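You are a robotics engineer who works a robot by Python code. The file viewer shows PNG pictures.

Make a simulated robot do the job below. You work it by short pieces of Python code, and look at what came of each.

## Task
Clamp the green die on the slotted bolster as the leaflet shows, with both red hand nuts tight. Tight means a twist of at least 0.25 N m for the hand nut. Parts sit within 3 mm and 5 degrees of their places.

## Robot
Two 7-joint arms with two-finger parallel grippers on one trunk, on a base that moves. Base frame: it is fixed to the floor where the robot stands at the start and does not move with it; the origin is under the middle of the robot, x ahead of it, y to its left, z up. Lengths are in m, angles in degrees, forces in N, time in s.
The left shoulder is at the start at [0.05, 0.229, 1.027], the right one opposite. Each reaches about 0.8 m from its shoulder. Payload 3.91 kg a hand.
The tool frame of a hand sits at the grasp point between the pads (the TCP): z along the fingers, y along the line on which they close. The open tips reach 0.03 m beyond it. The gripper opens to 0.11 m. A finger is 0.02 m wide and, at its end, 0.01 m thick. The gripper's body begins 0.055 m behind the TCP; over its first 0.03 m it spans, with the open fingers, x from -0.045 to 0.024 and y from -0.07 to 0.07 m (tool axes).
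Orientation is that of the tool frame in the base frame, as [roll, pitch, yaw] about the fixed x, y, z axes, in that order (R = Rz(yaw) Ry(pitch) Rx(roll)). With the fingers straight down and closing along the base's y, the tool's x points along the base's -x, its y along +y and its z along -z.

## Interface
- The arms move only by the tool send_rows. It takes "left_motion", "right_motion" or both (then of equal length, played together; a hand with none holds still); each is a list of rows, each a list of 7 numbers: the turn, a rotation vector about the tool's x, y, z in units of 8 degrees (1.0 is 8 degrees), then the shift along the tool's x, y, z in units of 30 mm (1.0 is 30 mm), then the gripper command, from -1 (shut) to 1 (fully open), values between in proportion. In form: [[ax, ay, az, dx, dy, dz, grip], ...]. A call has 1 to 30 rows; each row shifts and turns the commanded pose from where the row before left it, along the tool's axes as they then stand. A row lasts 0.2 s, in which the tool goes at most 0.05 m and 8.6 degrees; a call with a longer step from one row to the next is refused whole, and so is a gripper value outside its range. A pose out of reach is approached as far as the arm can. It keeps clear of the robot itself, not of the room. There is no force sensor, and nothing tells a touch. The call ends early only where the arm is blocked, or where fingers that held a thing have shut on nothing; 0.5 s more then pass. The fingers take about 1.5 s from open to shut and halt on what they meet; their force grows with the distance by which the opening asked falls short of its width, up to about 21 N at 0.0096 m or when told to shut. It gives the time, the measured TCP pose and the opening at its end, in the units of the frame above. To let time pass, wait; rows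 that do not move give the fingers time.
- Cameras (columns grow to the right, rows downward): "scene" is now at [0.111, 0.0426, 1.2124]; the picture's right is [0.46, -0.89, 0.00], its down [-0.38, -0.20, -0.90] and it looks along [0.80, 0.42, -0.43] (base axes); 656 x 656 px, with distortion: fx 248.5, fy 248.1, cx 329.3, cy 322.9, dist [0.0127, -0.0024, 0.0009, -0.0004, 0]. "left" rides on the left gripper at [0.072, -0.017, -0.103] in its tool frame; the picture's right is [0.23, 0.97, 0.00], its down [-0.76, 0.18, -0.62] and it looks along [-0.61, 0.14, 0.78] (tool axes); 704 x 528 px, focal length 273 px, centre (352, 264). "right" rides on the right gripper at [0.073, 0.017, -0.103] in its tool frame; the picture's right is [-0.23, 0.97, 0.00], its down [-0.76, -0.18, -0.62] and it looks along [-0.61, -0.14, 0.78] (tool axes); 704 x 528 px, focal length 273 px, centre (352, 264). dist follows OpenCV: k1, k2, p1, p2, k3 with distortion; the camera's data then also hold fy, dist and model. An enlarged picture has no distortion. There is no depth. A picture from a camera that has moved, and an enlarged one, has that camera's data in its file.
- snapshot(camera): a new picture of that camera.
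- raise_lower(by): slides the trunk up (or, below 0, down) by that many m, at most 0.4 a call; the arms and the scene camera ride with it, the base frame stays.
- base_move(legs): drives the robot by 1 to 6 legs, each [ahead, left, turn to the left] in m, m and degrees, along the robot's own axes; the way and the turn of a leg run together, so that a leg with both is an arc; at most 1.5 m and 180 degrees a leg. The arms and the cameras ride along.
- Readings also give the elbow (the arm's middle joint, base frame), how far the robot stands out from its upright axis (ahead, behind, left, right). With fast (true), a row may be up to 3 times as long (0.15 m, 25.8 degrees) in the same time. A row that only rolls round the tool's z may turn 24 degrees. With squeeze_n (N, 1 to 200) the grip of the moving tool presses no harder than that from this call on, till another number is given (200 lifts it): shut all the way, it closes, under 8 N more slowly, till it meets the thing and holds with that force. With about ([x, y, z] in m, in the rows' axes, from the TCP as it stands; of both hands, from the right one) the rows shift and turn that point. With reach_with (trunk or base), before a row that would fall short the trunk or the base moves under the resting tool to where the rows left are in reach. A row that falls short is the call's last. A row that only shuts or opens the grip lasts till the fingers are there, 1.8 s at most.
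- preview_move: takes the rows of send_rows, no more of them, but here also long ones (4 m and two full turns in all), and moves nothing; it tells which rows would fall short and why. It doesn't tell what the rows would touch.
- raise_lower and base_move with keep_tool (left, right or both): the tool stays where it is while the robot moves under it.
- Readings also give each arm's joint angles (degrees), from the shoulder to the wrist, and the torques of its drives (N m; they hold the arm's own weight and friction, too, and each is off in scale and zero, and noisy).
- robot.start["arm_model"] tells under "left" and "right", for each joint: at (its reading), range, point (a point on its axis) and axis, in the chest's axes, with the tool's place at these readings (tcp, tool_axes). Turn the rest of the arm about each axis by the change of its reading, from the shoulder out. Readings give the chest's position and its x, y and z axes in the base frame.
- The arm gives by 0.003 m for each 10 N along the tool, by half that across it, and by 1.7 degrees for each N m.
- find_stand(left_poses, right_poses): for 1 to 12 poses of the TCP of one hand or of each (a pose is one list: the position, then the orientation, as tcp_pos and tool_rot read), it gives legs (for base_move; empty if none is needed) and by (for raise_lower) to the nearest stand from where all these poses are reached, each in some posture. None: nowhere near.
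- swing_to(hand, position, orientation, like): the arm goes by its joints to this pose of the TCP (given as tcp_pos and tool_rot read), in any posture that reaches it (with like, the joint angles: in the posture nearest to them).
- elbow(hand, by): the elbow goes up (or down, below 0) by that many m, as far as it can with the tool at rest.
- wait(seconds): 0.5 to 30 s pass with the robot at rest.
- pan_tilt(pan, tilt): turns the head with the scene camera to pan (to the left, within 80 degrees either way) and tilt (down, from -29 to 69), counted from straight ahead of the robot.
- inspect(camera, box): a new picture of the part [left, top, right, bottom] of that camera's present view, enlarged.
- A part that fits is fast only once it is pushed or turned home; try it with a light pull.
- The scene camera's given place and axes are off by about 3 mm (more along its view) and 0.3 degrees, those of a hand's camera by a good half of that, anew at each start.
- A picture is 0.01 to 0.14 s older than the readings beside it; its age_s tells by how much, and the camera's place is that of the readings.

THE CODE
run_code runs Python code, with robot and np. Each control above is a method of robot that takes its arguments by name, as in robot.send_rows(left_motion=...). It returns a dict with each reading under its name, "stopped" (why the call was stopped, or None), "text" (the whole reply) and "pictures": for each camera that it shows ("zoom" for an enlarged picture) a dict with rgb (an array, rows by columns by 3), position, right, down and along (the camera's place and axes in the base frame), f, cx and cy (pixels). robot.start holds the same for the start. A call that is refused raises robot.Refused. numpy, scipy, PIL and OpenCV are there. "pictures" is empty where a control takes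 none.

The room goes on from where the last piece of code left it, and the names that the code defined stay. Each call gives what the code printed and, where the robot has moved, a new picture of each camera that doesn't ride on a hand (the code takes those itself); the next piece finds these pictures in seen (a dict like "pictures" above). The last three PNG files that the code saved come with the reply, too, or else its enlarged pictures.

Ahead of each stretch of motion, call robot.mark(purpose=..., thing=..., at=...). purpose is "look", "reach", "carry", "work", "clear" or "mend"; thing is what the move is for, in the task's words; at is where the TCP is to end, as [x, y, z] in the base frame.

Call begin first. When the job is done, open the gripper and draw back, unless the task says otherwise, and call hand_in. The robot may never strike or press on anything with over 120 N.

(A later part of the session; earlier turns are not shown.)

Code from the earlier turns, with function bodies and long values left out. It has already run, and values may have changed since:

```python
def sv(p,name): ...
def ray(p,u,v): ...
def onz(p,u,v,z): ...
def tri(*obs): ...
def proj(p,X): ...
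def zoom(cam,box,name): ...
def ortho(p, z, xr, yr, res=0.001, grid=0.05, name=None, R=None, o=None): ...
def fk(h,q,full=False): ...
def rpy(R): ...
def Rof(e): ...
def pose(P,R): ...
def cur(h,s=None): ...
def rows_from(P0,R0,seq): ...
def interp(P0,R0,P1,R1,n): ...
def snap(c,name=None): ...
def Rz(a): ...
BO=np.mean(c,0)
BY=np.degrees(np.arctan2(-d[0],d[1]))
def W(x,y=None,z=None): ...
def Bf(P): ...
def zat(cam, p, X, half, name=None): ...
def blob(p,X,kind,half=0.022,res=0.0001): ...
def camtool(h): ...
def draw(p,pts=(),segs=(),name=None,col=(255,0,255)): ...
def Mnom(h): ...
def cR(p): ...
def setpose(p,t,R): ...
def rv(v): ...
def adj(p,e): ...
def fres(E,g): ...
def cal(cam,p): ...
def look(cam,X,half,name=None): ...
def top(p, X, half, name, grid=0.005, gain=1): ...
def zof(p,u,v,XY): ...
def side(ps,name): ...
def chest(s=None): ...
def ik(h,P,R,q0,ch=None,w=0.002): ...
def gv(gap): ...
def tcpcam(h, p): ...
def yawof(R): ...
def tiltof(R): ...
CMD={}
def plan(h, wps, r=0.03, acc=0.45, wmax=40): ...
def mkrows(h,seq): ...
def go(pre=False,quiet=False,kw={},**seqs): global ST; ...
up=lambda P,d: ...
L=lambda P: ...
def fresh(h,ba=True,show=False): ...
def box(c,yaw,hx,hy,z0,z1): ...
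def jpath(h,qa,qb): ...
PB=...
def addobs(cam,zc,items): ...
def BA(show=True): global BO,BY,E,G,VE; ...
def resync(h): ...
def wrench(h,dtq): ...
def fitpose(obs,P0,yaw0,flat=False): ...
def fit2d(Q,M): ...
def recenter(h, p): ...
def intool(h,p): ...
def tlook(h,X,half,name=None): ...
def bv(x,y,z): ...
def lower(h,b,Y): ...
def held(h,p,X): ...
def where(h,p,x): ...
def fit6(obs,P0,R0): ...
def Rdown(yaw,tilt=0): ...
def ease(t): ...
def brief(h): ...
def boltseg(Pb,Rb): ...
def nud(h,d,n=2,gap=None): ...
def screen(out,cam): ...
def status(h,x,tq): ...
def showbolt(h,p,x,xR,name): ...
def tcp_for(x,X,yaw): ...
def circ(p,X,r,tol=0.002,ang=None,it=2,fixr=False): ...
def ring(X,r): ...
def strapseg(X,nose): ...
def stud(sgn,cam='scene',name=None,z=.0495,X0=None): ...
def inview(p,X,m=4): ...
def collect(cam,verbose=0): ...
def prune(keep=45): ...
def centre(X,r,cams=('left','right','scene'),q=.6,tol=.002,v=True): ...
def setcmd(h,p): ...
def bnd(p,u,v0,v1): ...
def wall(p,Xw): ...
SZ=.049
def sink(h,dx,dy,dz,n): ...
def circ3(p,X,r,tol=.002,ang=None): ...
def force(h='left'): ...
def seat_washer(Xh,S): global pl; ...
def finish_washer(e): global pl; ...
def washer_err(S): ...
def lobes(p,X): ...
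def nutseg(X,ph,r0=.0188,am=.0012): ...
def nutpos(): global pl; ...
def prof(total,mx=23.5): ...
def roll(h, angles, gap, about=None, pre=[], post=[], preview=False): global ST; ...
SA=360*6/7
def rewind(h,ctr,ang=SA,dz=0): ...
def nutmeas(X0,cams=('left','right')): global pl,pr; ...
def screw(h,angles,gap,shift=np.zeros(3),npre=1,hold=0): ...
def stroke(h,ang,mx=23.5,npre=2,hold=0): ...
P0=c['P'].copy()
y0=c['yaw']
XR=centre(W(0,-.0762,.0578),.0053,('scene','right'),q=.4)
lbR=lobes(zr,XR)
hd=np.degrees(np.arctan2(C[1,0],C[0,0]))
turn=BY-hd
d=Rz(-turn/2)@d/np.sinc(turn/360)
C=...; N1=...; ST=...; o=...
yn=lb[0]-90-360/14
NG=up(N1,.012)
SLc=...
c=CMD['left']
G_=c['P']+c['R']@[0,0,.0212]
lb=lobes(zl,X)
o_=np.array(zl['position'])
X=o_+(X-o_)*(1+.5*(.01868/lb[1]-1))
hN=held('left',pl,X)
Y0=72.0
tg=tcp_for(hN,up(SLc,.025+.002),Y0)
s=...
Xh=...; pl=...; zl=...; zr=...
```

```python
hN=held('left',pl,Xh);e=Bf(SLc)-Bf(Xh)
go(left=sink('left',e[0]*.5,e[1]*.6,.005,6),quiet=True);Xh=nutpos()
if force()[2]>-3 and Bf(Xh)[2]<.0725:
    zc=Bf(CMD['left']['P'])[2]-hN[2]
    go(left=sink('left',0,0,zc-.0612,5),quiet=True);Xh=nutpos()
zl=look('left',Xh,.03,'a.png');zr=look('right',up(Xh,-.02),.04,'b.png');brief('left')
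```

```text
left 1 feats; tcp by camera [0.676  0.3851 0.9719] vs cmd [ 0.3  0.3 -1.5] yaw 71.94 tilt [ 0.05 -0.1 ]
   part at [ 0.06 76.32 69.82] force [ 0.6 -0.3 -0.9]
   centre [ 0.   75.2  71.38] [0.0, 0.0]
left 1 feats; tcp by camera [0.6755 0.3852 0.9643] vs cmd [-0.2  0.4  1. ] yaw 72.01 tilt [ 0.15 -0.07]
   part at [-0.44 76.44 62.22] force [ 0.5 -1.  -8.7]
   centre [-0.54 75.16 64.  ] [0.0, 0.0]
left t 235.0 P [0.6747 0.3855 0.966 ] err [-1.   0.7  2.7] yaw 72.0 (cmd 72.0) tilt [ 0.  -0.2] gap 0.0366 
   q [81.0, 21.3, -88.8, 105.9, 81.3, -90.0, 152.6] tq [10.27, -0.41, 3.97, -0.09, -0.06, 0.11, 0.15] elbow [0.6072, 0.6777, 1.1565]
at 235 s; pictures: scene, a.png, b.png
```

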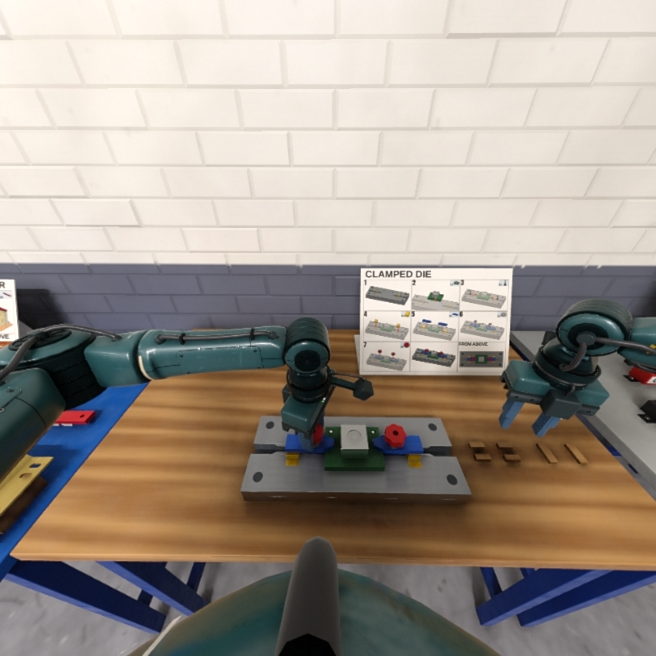

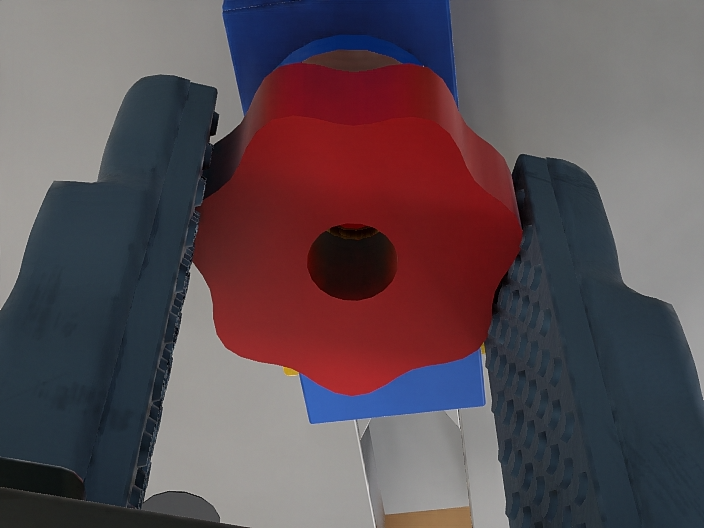

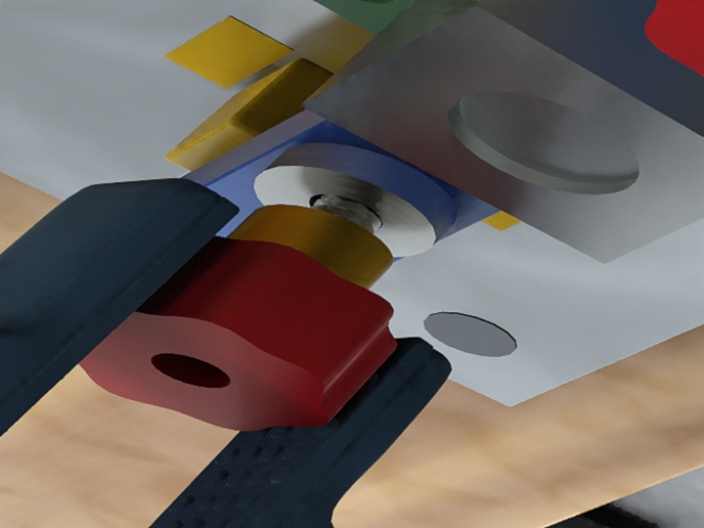

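```python
robot.mark(purpose='work',thing='second red hand nut',at=L(up(CMD['left']['P'],-.004)))
CT=W(.0003,.0757,0);t=roll('left',prof(SA,20),0,preview=True);print(t)
Xh=W(0,.0756,.0637)
for i in range(4 if 'every row' in t else 0):
    ok=roll('left',prof(SA,20),0) if i==0 else stroke('left',SA)
    if not ok: break
    print('end of stroke: tq7',ST['left_joint torques'][6],'yaw err %.1f'%((yawof(cur('left')[1])-CMD['left']['yaw']+180)%360-180),'F',force().round(1),'q7',ST['left_joint angles'][6])
    if abs(ST['left_joint torques'][6]-.07)>.14: break
    if not (rewind('left',CT) if i==0 else rewind('left',CMD['left']['P'])): break
    fresh('scene');z0=Xh[2];Xh,rel=nutmeas(up(Xh,-.0013),('left','right','scene'));prune()
    if abs(z0-Xh[2]-.0013)>.0007 or abs(rel-12.5)>5: break
zs=look('scene',W(0,.085,.03),.07,'b.png');zr=look('right',up(Xh,-.02),.04,'c.png');brief('left')
```

```text
every row is in reach
end of stroke: tq7 -0.01 yaw err -0.1 F [-2.4 -1.6 -5.4] q7 -155.3
left 1 feats; tcp by camera [0.6756 0.3847 0.9633] vs cmd [-0.6  0.2 -0. ] yaw 72.10 tilt [-0.19  0.08]
   centre [-0.02 75.97 62.23] [0.0001, 0.0, 0.0002]
   in tool [-0.09 -0.26 11.12] lobes (33.0, 0.018750000000000013) rel 12.3 tq7 0.06 gap 0.0515 q7 151.9
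end of stroke: tq7 0.07 yaw err -0.2 F [ 1.6  0.2 -1.2] q7 -155.6
left 0 feats; tcp by camera [0.6765 0.3839 0.9598] vs cmd [ 0.3 -0.6 -2.2] yaw 71.80 tilt [-0.12  0.01]
   centre [-0.1  75.88 60.79] [0.0004, 0.0003, 0.0002]
   in tool [-0.54  0.94  9.11] lobes (32.5, 0.01835) rel 12.1 tq7 0.02 gap 0.0519 q7 151.6
end of stroke: tq7 0.09 yaw err -0.0 F [-1.6 -1.8  4.9] q7 -155.4
left 1 feats; tcp by camera [0.6758 0.3839 0.96  ] vs cmd [-0.4 -0.7 -0.7] yaw 71.92 tilt [-0.01 -0.06]
   centre [ 0.09 75.42 59.9 ] [0.0, 0.0]
   in tool [-0.39 -0.05 10.26] lobes (34.5, 0.018500000000000006) rel 14.0 tq7 0.06 gap 0.0518 q7 151.7
end of stroke: tq7 -0.01 yaw err -0.2 F [-3.8 -1.2 -1.3] q7 -155.3
left 1 feats; tcp by camera [0.6762 0.3848 0.9581] vs cmd [-0.   0.3 -1.3] yaw 71.92 tilt [ 0.15 -0.19]
   centre [ 0.48 73.69 60.01] [0.0008, 0.0007, 0.0007]
   in tool [ 2.12 -0.96  8.21] lobes (34.0, 0.018900000000000017) rel 13.5 tq7 0.09 gap 0.0517 q7 151.8
left t 270.2 P [0.6754 0.3839 0.9602] err [-0.8 -0.6  0.8] yaw 71.9 (cmd 72.0) tilt [ 0.2 -0.2] gap 0.0517 
   q [77.1, 21.1, -86.5, 105.4, 78.0, -91.8, 151.8] tq [12.27, 0.39, 6.14, 0.27, -0.01, 0.03, 0.09] elbow [0.6019, 0.6785, 1.1431]
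at 270 s; pictures: scene, a.png, b.png, c.png
```

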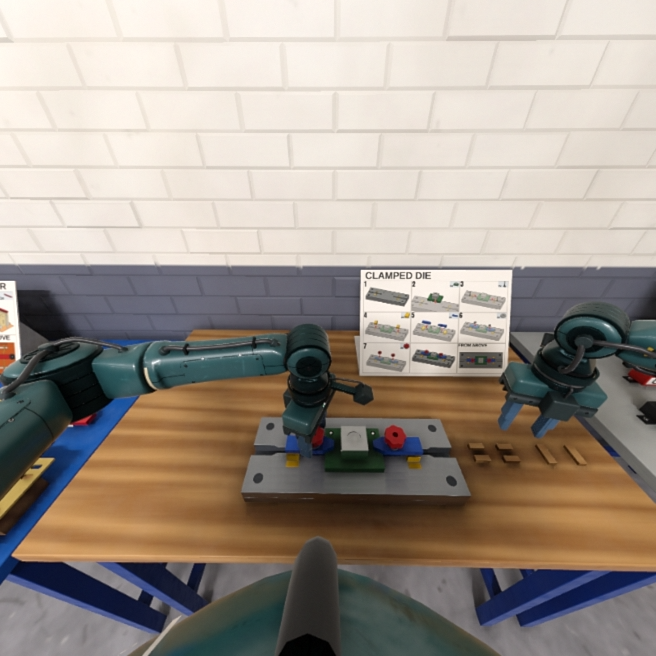

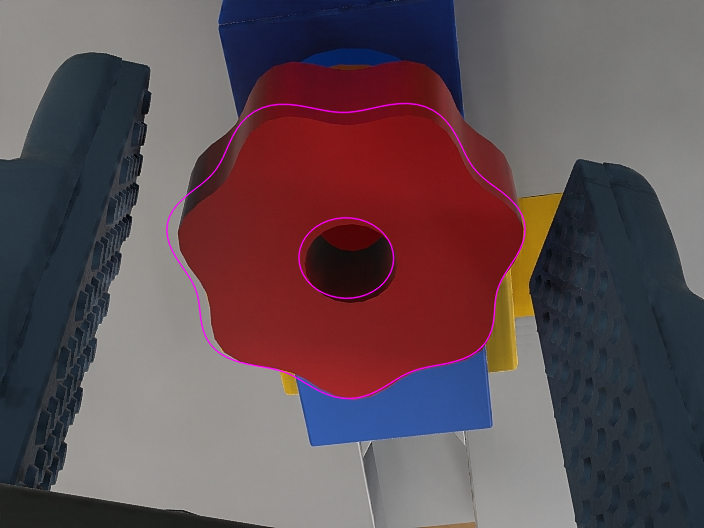

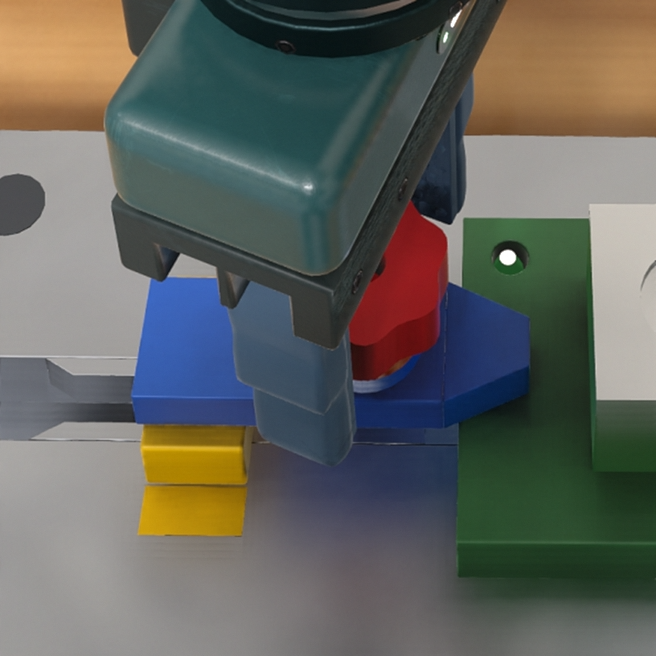

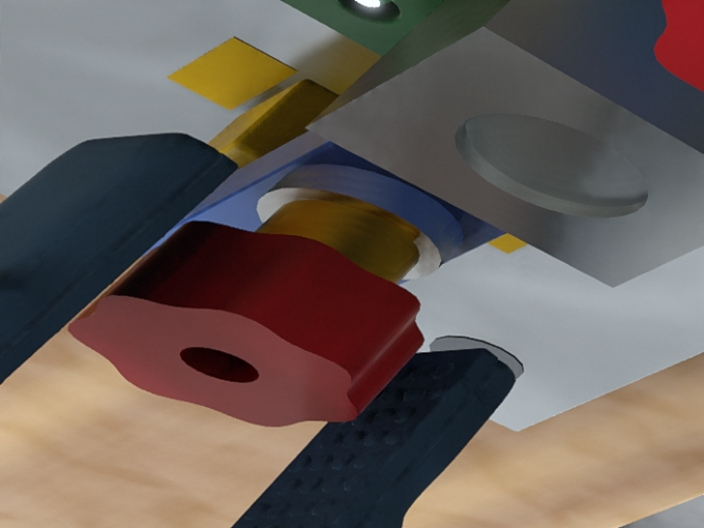

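```python
pr=fresh('right');Xh,rel=nutmeas(W(0,.0756,.0585))
def tw():
    t=ST['left_joint torques'][6]-.06;print('twist %.2f'%-t,'yaw lag %.1f'%((yawof(cur('left')[1])-CMD['left']['yaw']+180)%360-180),'F',force().round(1),'q7',ST['left_joint angles'][6],'gap',ST['left_finger_gap']);return -t
if abs(Bf(Xh)[2]-.0585)<.001 and abs(Bf(Xh)[1]-.076)<.0015:
    screw('left',prof(205),0,[0,0,-.0007],2);T=tw();tot=205
    while T<.4 and tot<305:
        screw('left',prof(35),0,[0,0,0],0);T=tw();tot+=35
    print(tot);pr=fresh('right');Xh,rel=nutmeas(W(0,.0756,.0579))
fresh('scene');zs=look('scene',W(0,.085,.03),.07,'b.png');zr=look('right',up(Xh,-.02),.04,'c.png')
```

```text
right 4 feats; tcp by camera [0.6971 0.0154 1.0011] vs cmd [-0.1  0.1  0.1] yaw 168.01 tilt [0.09 0.22]
left 1 feats; tcp by camera [0.6762 0.3848 0.9581] vs cmd [ 0.   0.3 -1.3] yaw 71.92 tilt [ 0.15 -0.19]
   centre [ 0.14 75.33 58.7 ] [0.0, 0.0]
   in tool [ 0.7  -0.04  9.52] lobes (34.5, 0.018450000000000005) rel 14.0 tq7 0.09 gap 0.0517 q7 151.8
twist 0.11 yaw lag -0.1 F [ 0.1 -1.  -1.5] q7 -52.0 gap 0.0366
twist 0.23 yaw lag 0.2 F [ 3.5 -3.2 -3.6] q7 -86.8 gap 0.0366
twist 0.40 yaw lag 0.5 F [ 1.  -2.8 -1.1] q7 -121.2 gap 0.0366
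275
right 5 feats; tcp by camera [0.697  0.0156 1.0013] vs cmd [-0.2  0.4  0.2] yaw 168.02 tilt [0.08 0.2 ]
left 2 feats; tcp by camera [0.675  0.385  0.9586] vs cmd [-1.2  0.4 -0.1] yaw 157.51 tilt [-0.07  0.15]
   centre [ 0.12 75.74 57.95] [0.0001, 0.0001]
   in tool [ 1.1   0.05 10.81] lobes (23.0, 0.018700000000000012) rel 19.8 tq7 -0.34 gap 0.0366 q7 -121.2
at 276 s; pictures: scene, a.png, b.png, c.png
```

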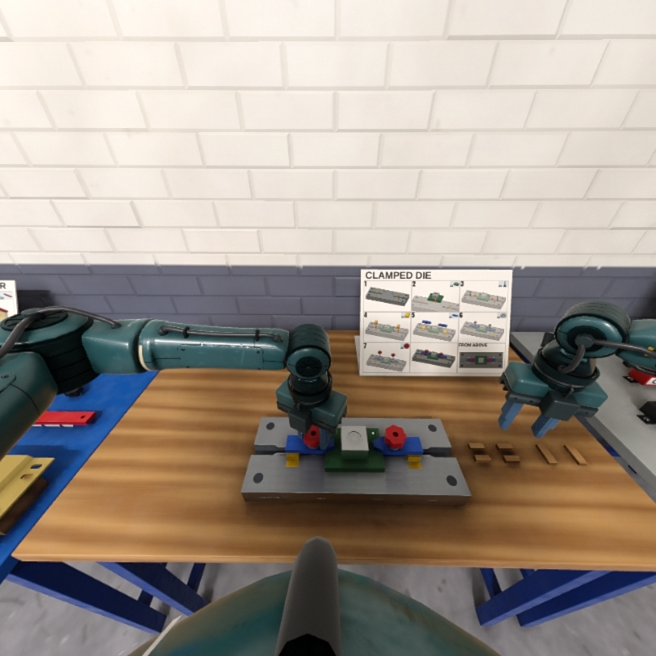

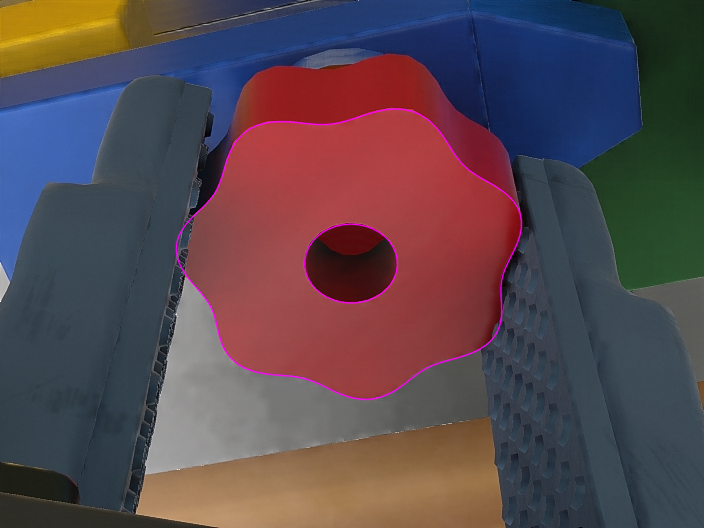

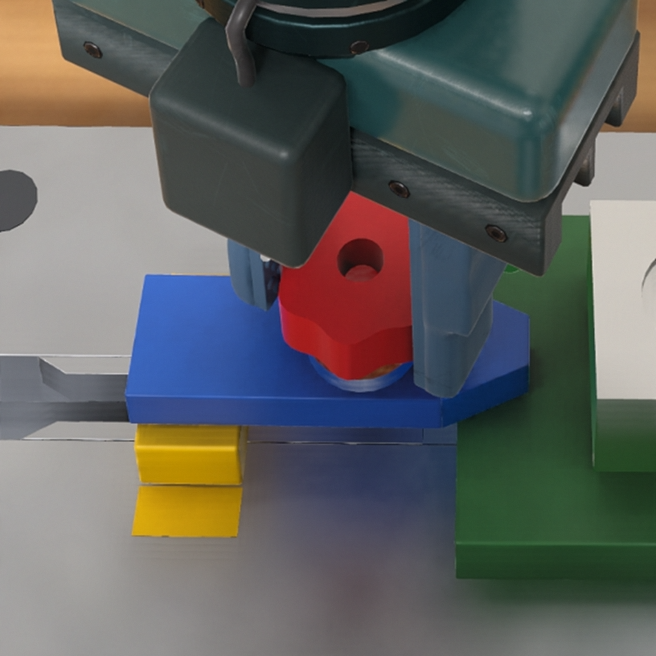

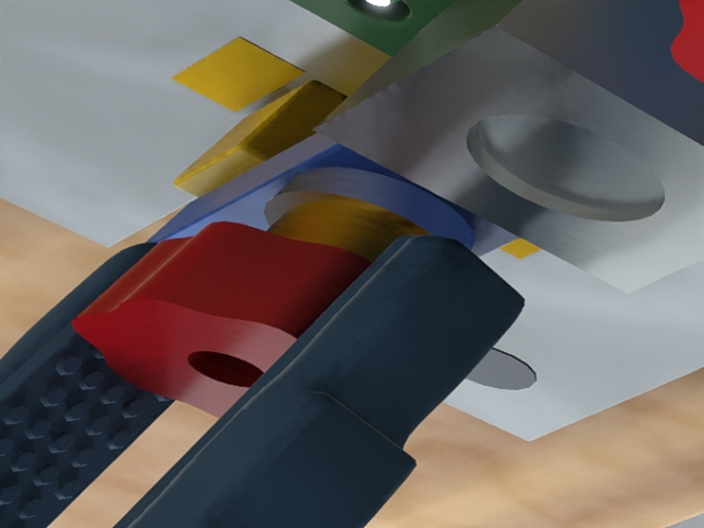

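```python
screw('left',prof(26),0,[0,0,0],0);T=tw();pr=fresh('right');Xh,rel=nutmeas(W(0,.0756,.0579))
```

```text
twist 0.45 yaw lag 0.5 F [ 1.8 -3.3 -3.2] q7 -147.2 gap 0.0366
right 4 feats; tcp by camera [0.6969 0.0156 1.0012] vs cmd [-0.3  0.3  0.1] yaw 168.01 tilt [0.09 0.2 ]
left 2 feats; tcp by camera [0.6754 0.3852 0.9585] vs cmd [-0.7  0.7 -0.2] yaw 131.64 tilt [0.13 0.09]
   centre [ 0.01 75.88 57.89] [0.0, 0.0]
   in tool [ 0.7   0.06 10.85] lobes (50.0, 0.01865000000000001) rel 21.2 tq7 -0.39 gap 0.0366 q7 -147.2
at 277 s; pictures: scene, a.png
```

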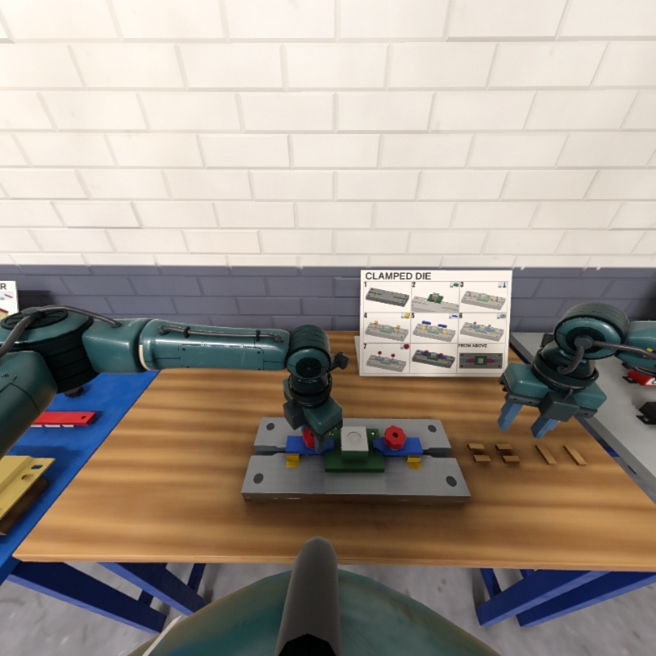

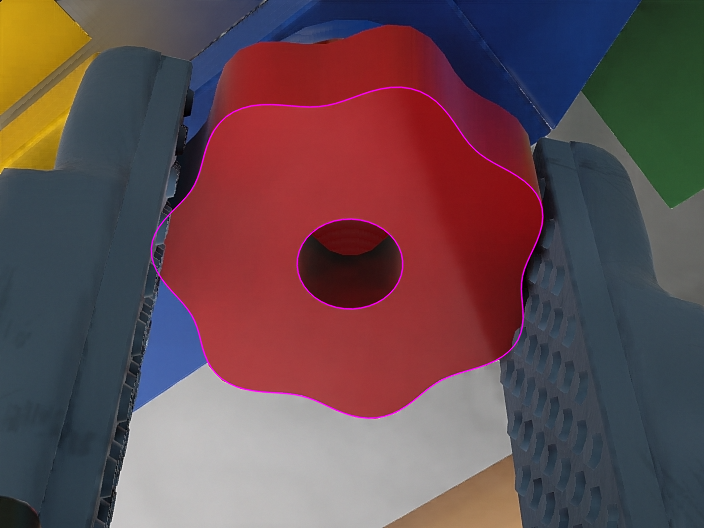

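```python
c=CMD['left'];P0=c['P'].copy();y0=c['yaw'];LP=W(0,.27,.16)
robot.mark(purpose='clear',thing='second red hand nut',at=L(LP))
go(left=[(P0,y0,.054)],quiet=True);print(ST['left_finger_gap'],ST['left_joint torques'])
s=plan('left',[(up(P0,.055),y0,.058,.12),(LP,y0,.09,.22)],r=.02)
if ST['left_finger_gap']>.048 and go(pre=True,left=s): go(left=s)
pl=fresh('left');pr=fresh('right');fresh('scene')
for sg in(1,-1):
    X=centre(W(0,sg*.0763,.0579),.0053,('scene','right'),q=.4,v=False);print(lobes(look('scene',X,.03),X))
zs=look('scene',W(0,0,.02),.15,'a.png')
sg_=box(BO,BY,.04,.055,BO[2],BO[2]+.015)[1:2]
for sg in(1,-1):
    sg_+=strapseg(W(0,sg*.076,.027),BY-90*sg)[:1]+box(W(0,sg*.116,0),BY,.02,.012,BO[2],BO[2]+.015)[1:2]+[ring(W(0,sg*.076,.0579),.0053)]
za=look('scene',W(0,.075,.03),.07);zb=look('scene',W(0,-.075,.03),.07);side([draw(za,segs=sg_),draw(zb,segs=sg_)],'b.png')
zr=look('right',W(0,-.03,.03),.11,'c.png')
```

```text
0.0534 [12.62, -0.32, 6.49, -0.51, 0.08, -0.15, 0.08]
10 rows: every row is in reach
left t 279.7 P [0.6645 0.5775 1.0467] err [-0.6 -1.  -3.1] yaw 130.9 (cmd 131.0) tilt [ 0.3 -0.4] gap 0.0901 
   q [95.4, 56.7, -89.2, 118.7, 95.2, -92.7, -170.8] tq [10.49, -0.86, 6.09, -1.1, -0.02, -0.1, 0.06] elbow [0.4916, 0.8238, 1.2201]
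left 1 feats; tcp by camera [0.6654 0.579  1.0472] vs cmd [ 0.3  0.5 -2.6] yaw 130.82 tilt [ 0.21 -0.49]
right 4 feats; tcp by camera [0.697  0.0154 1.0012] vs cmd [-0.2  0.1  0.2] yaw 168.00 tilt [0.08 0.23]
   centre [ 0.   75.93 57.87] [0.0, 0.0]
(50.0, 0.018700000000000012)
   centre [ -0.13 -76.79  57.95] [0.0, 0.0]
(5.5, 0.018700000000000012)
at 280 s; pictures: scene, a.png, b.png, c.png
```

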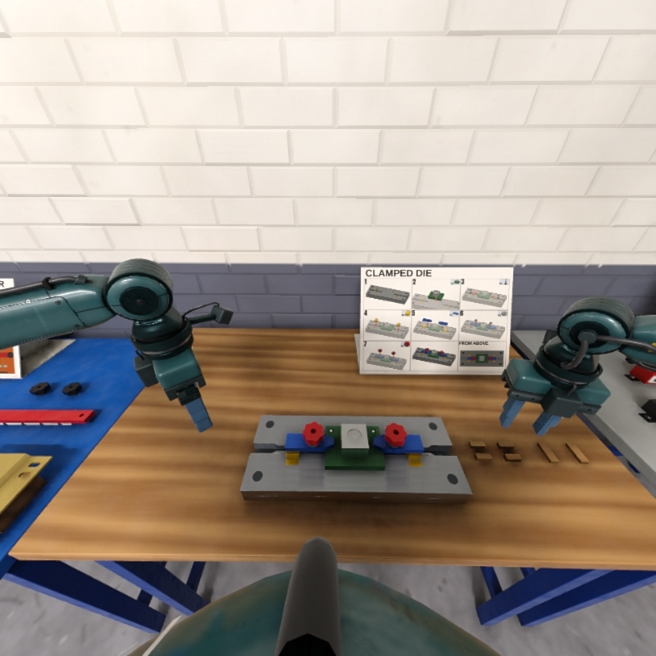

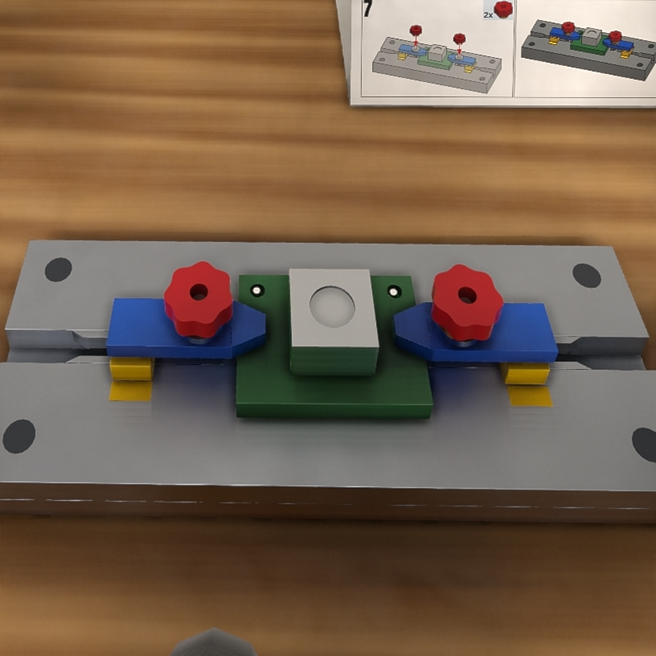

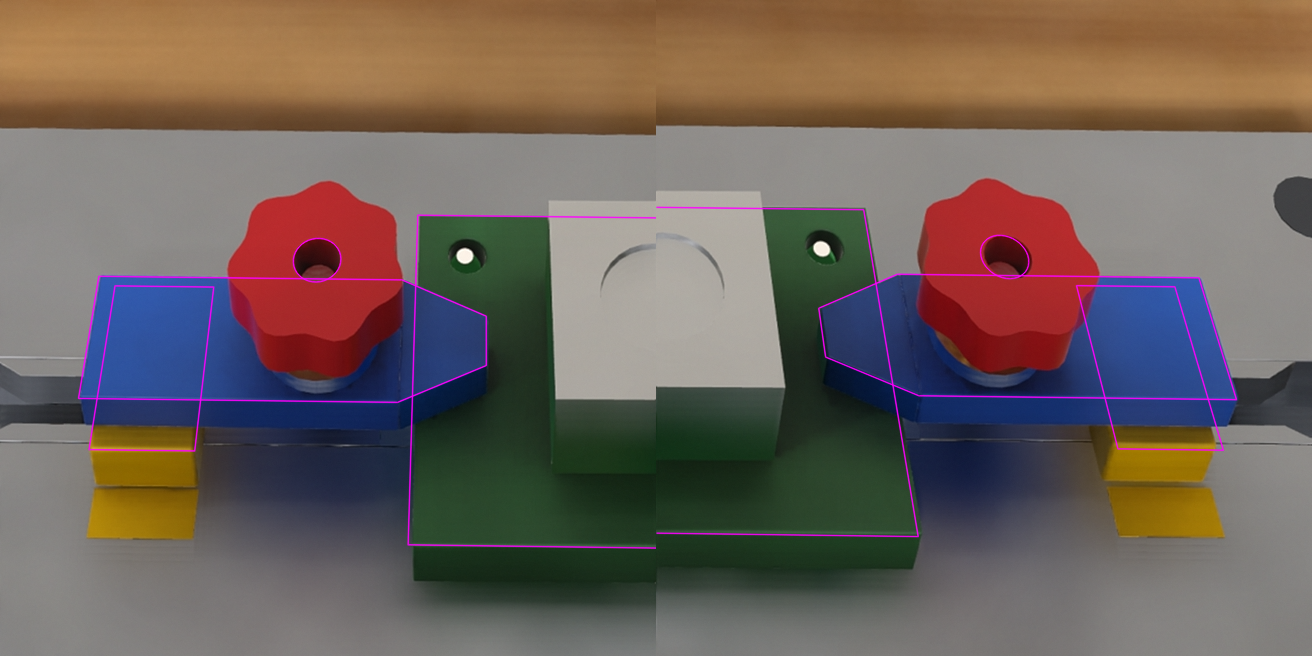

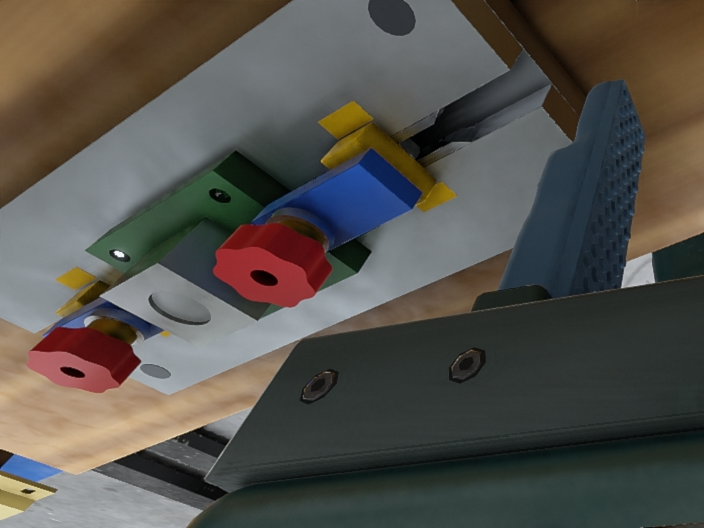

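Request:
hand_in()

```text
Handed in.
```

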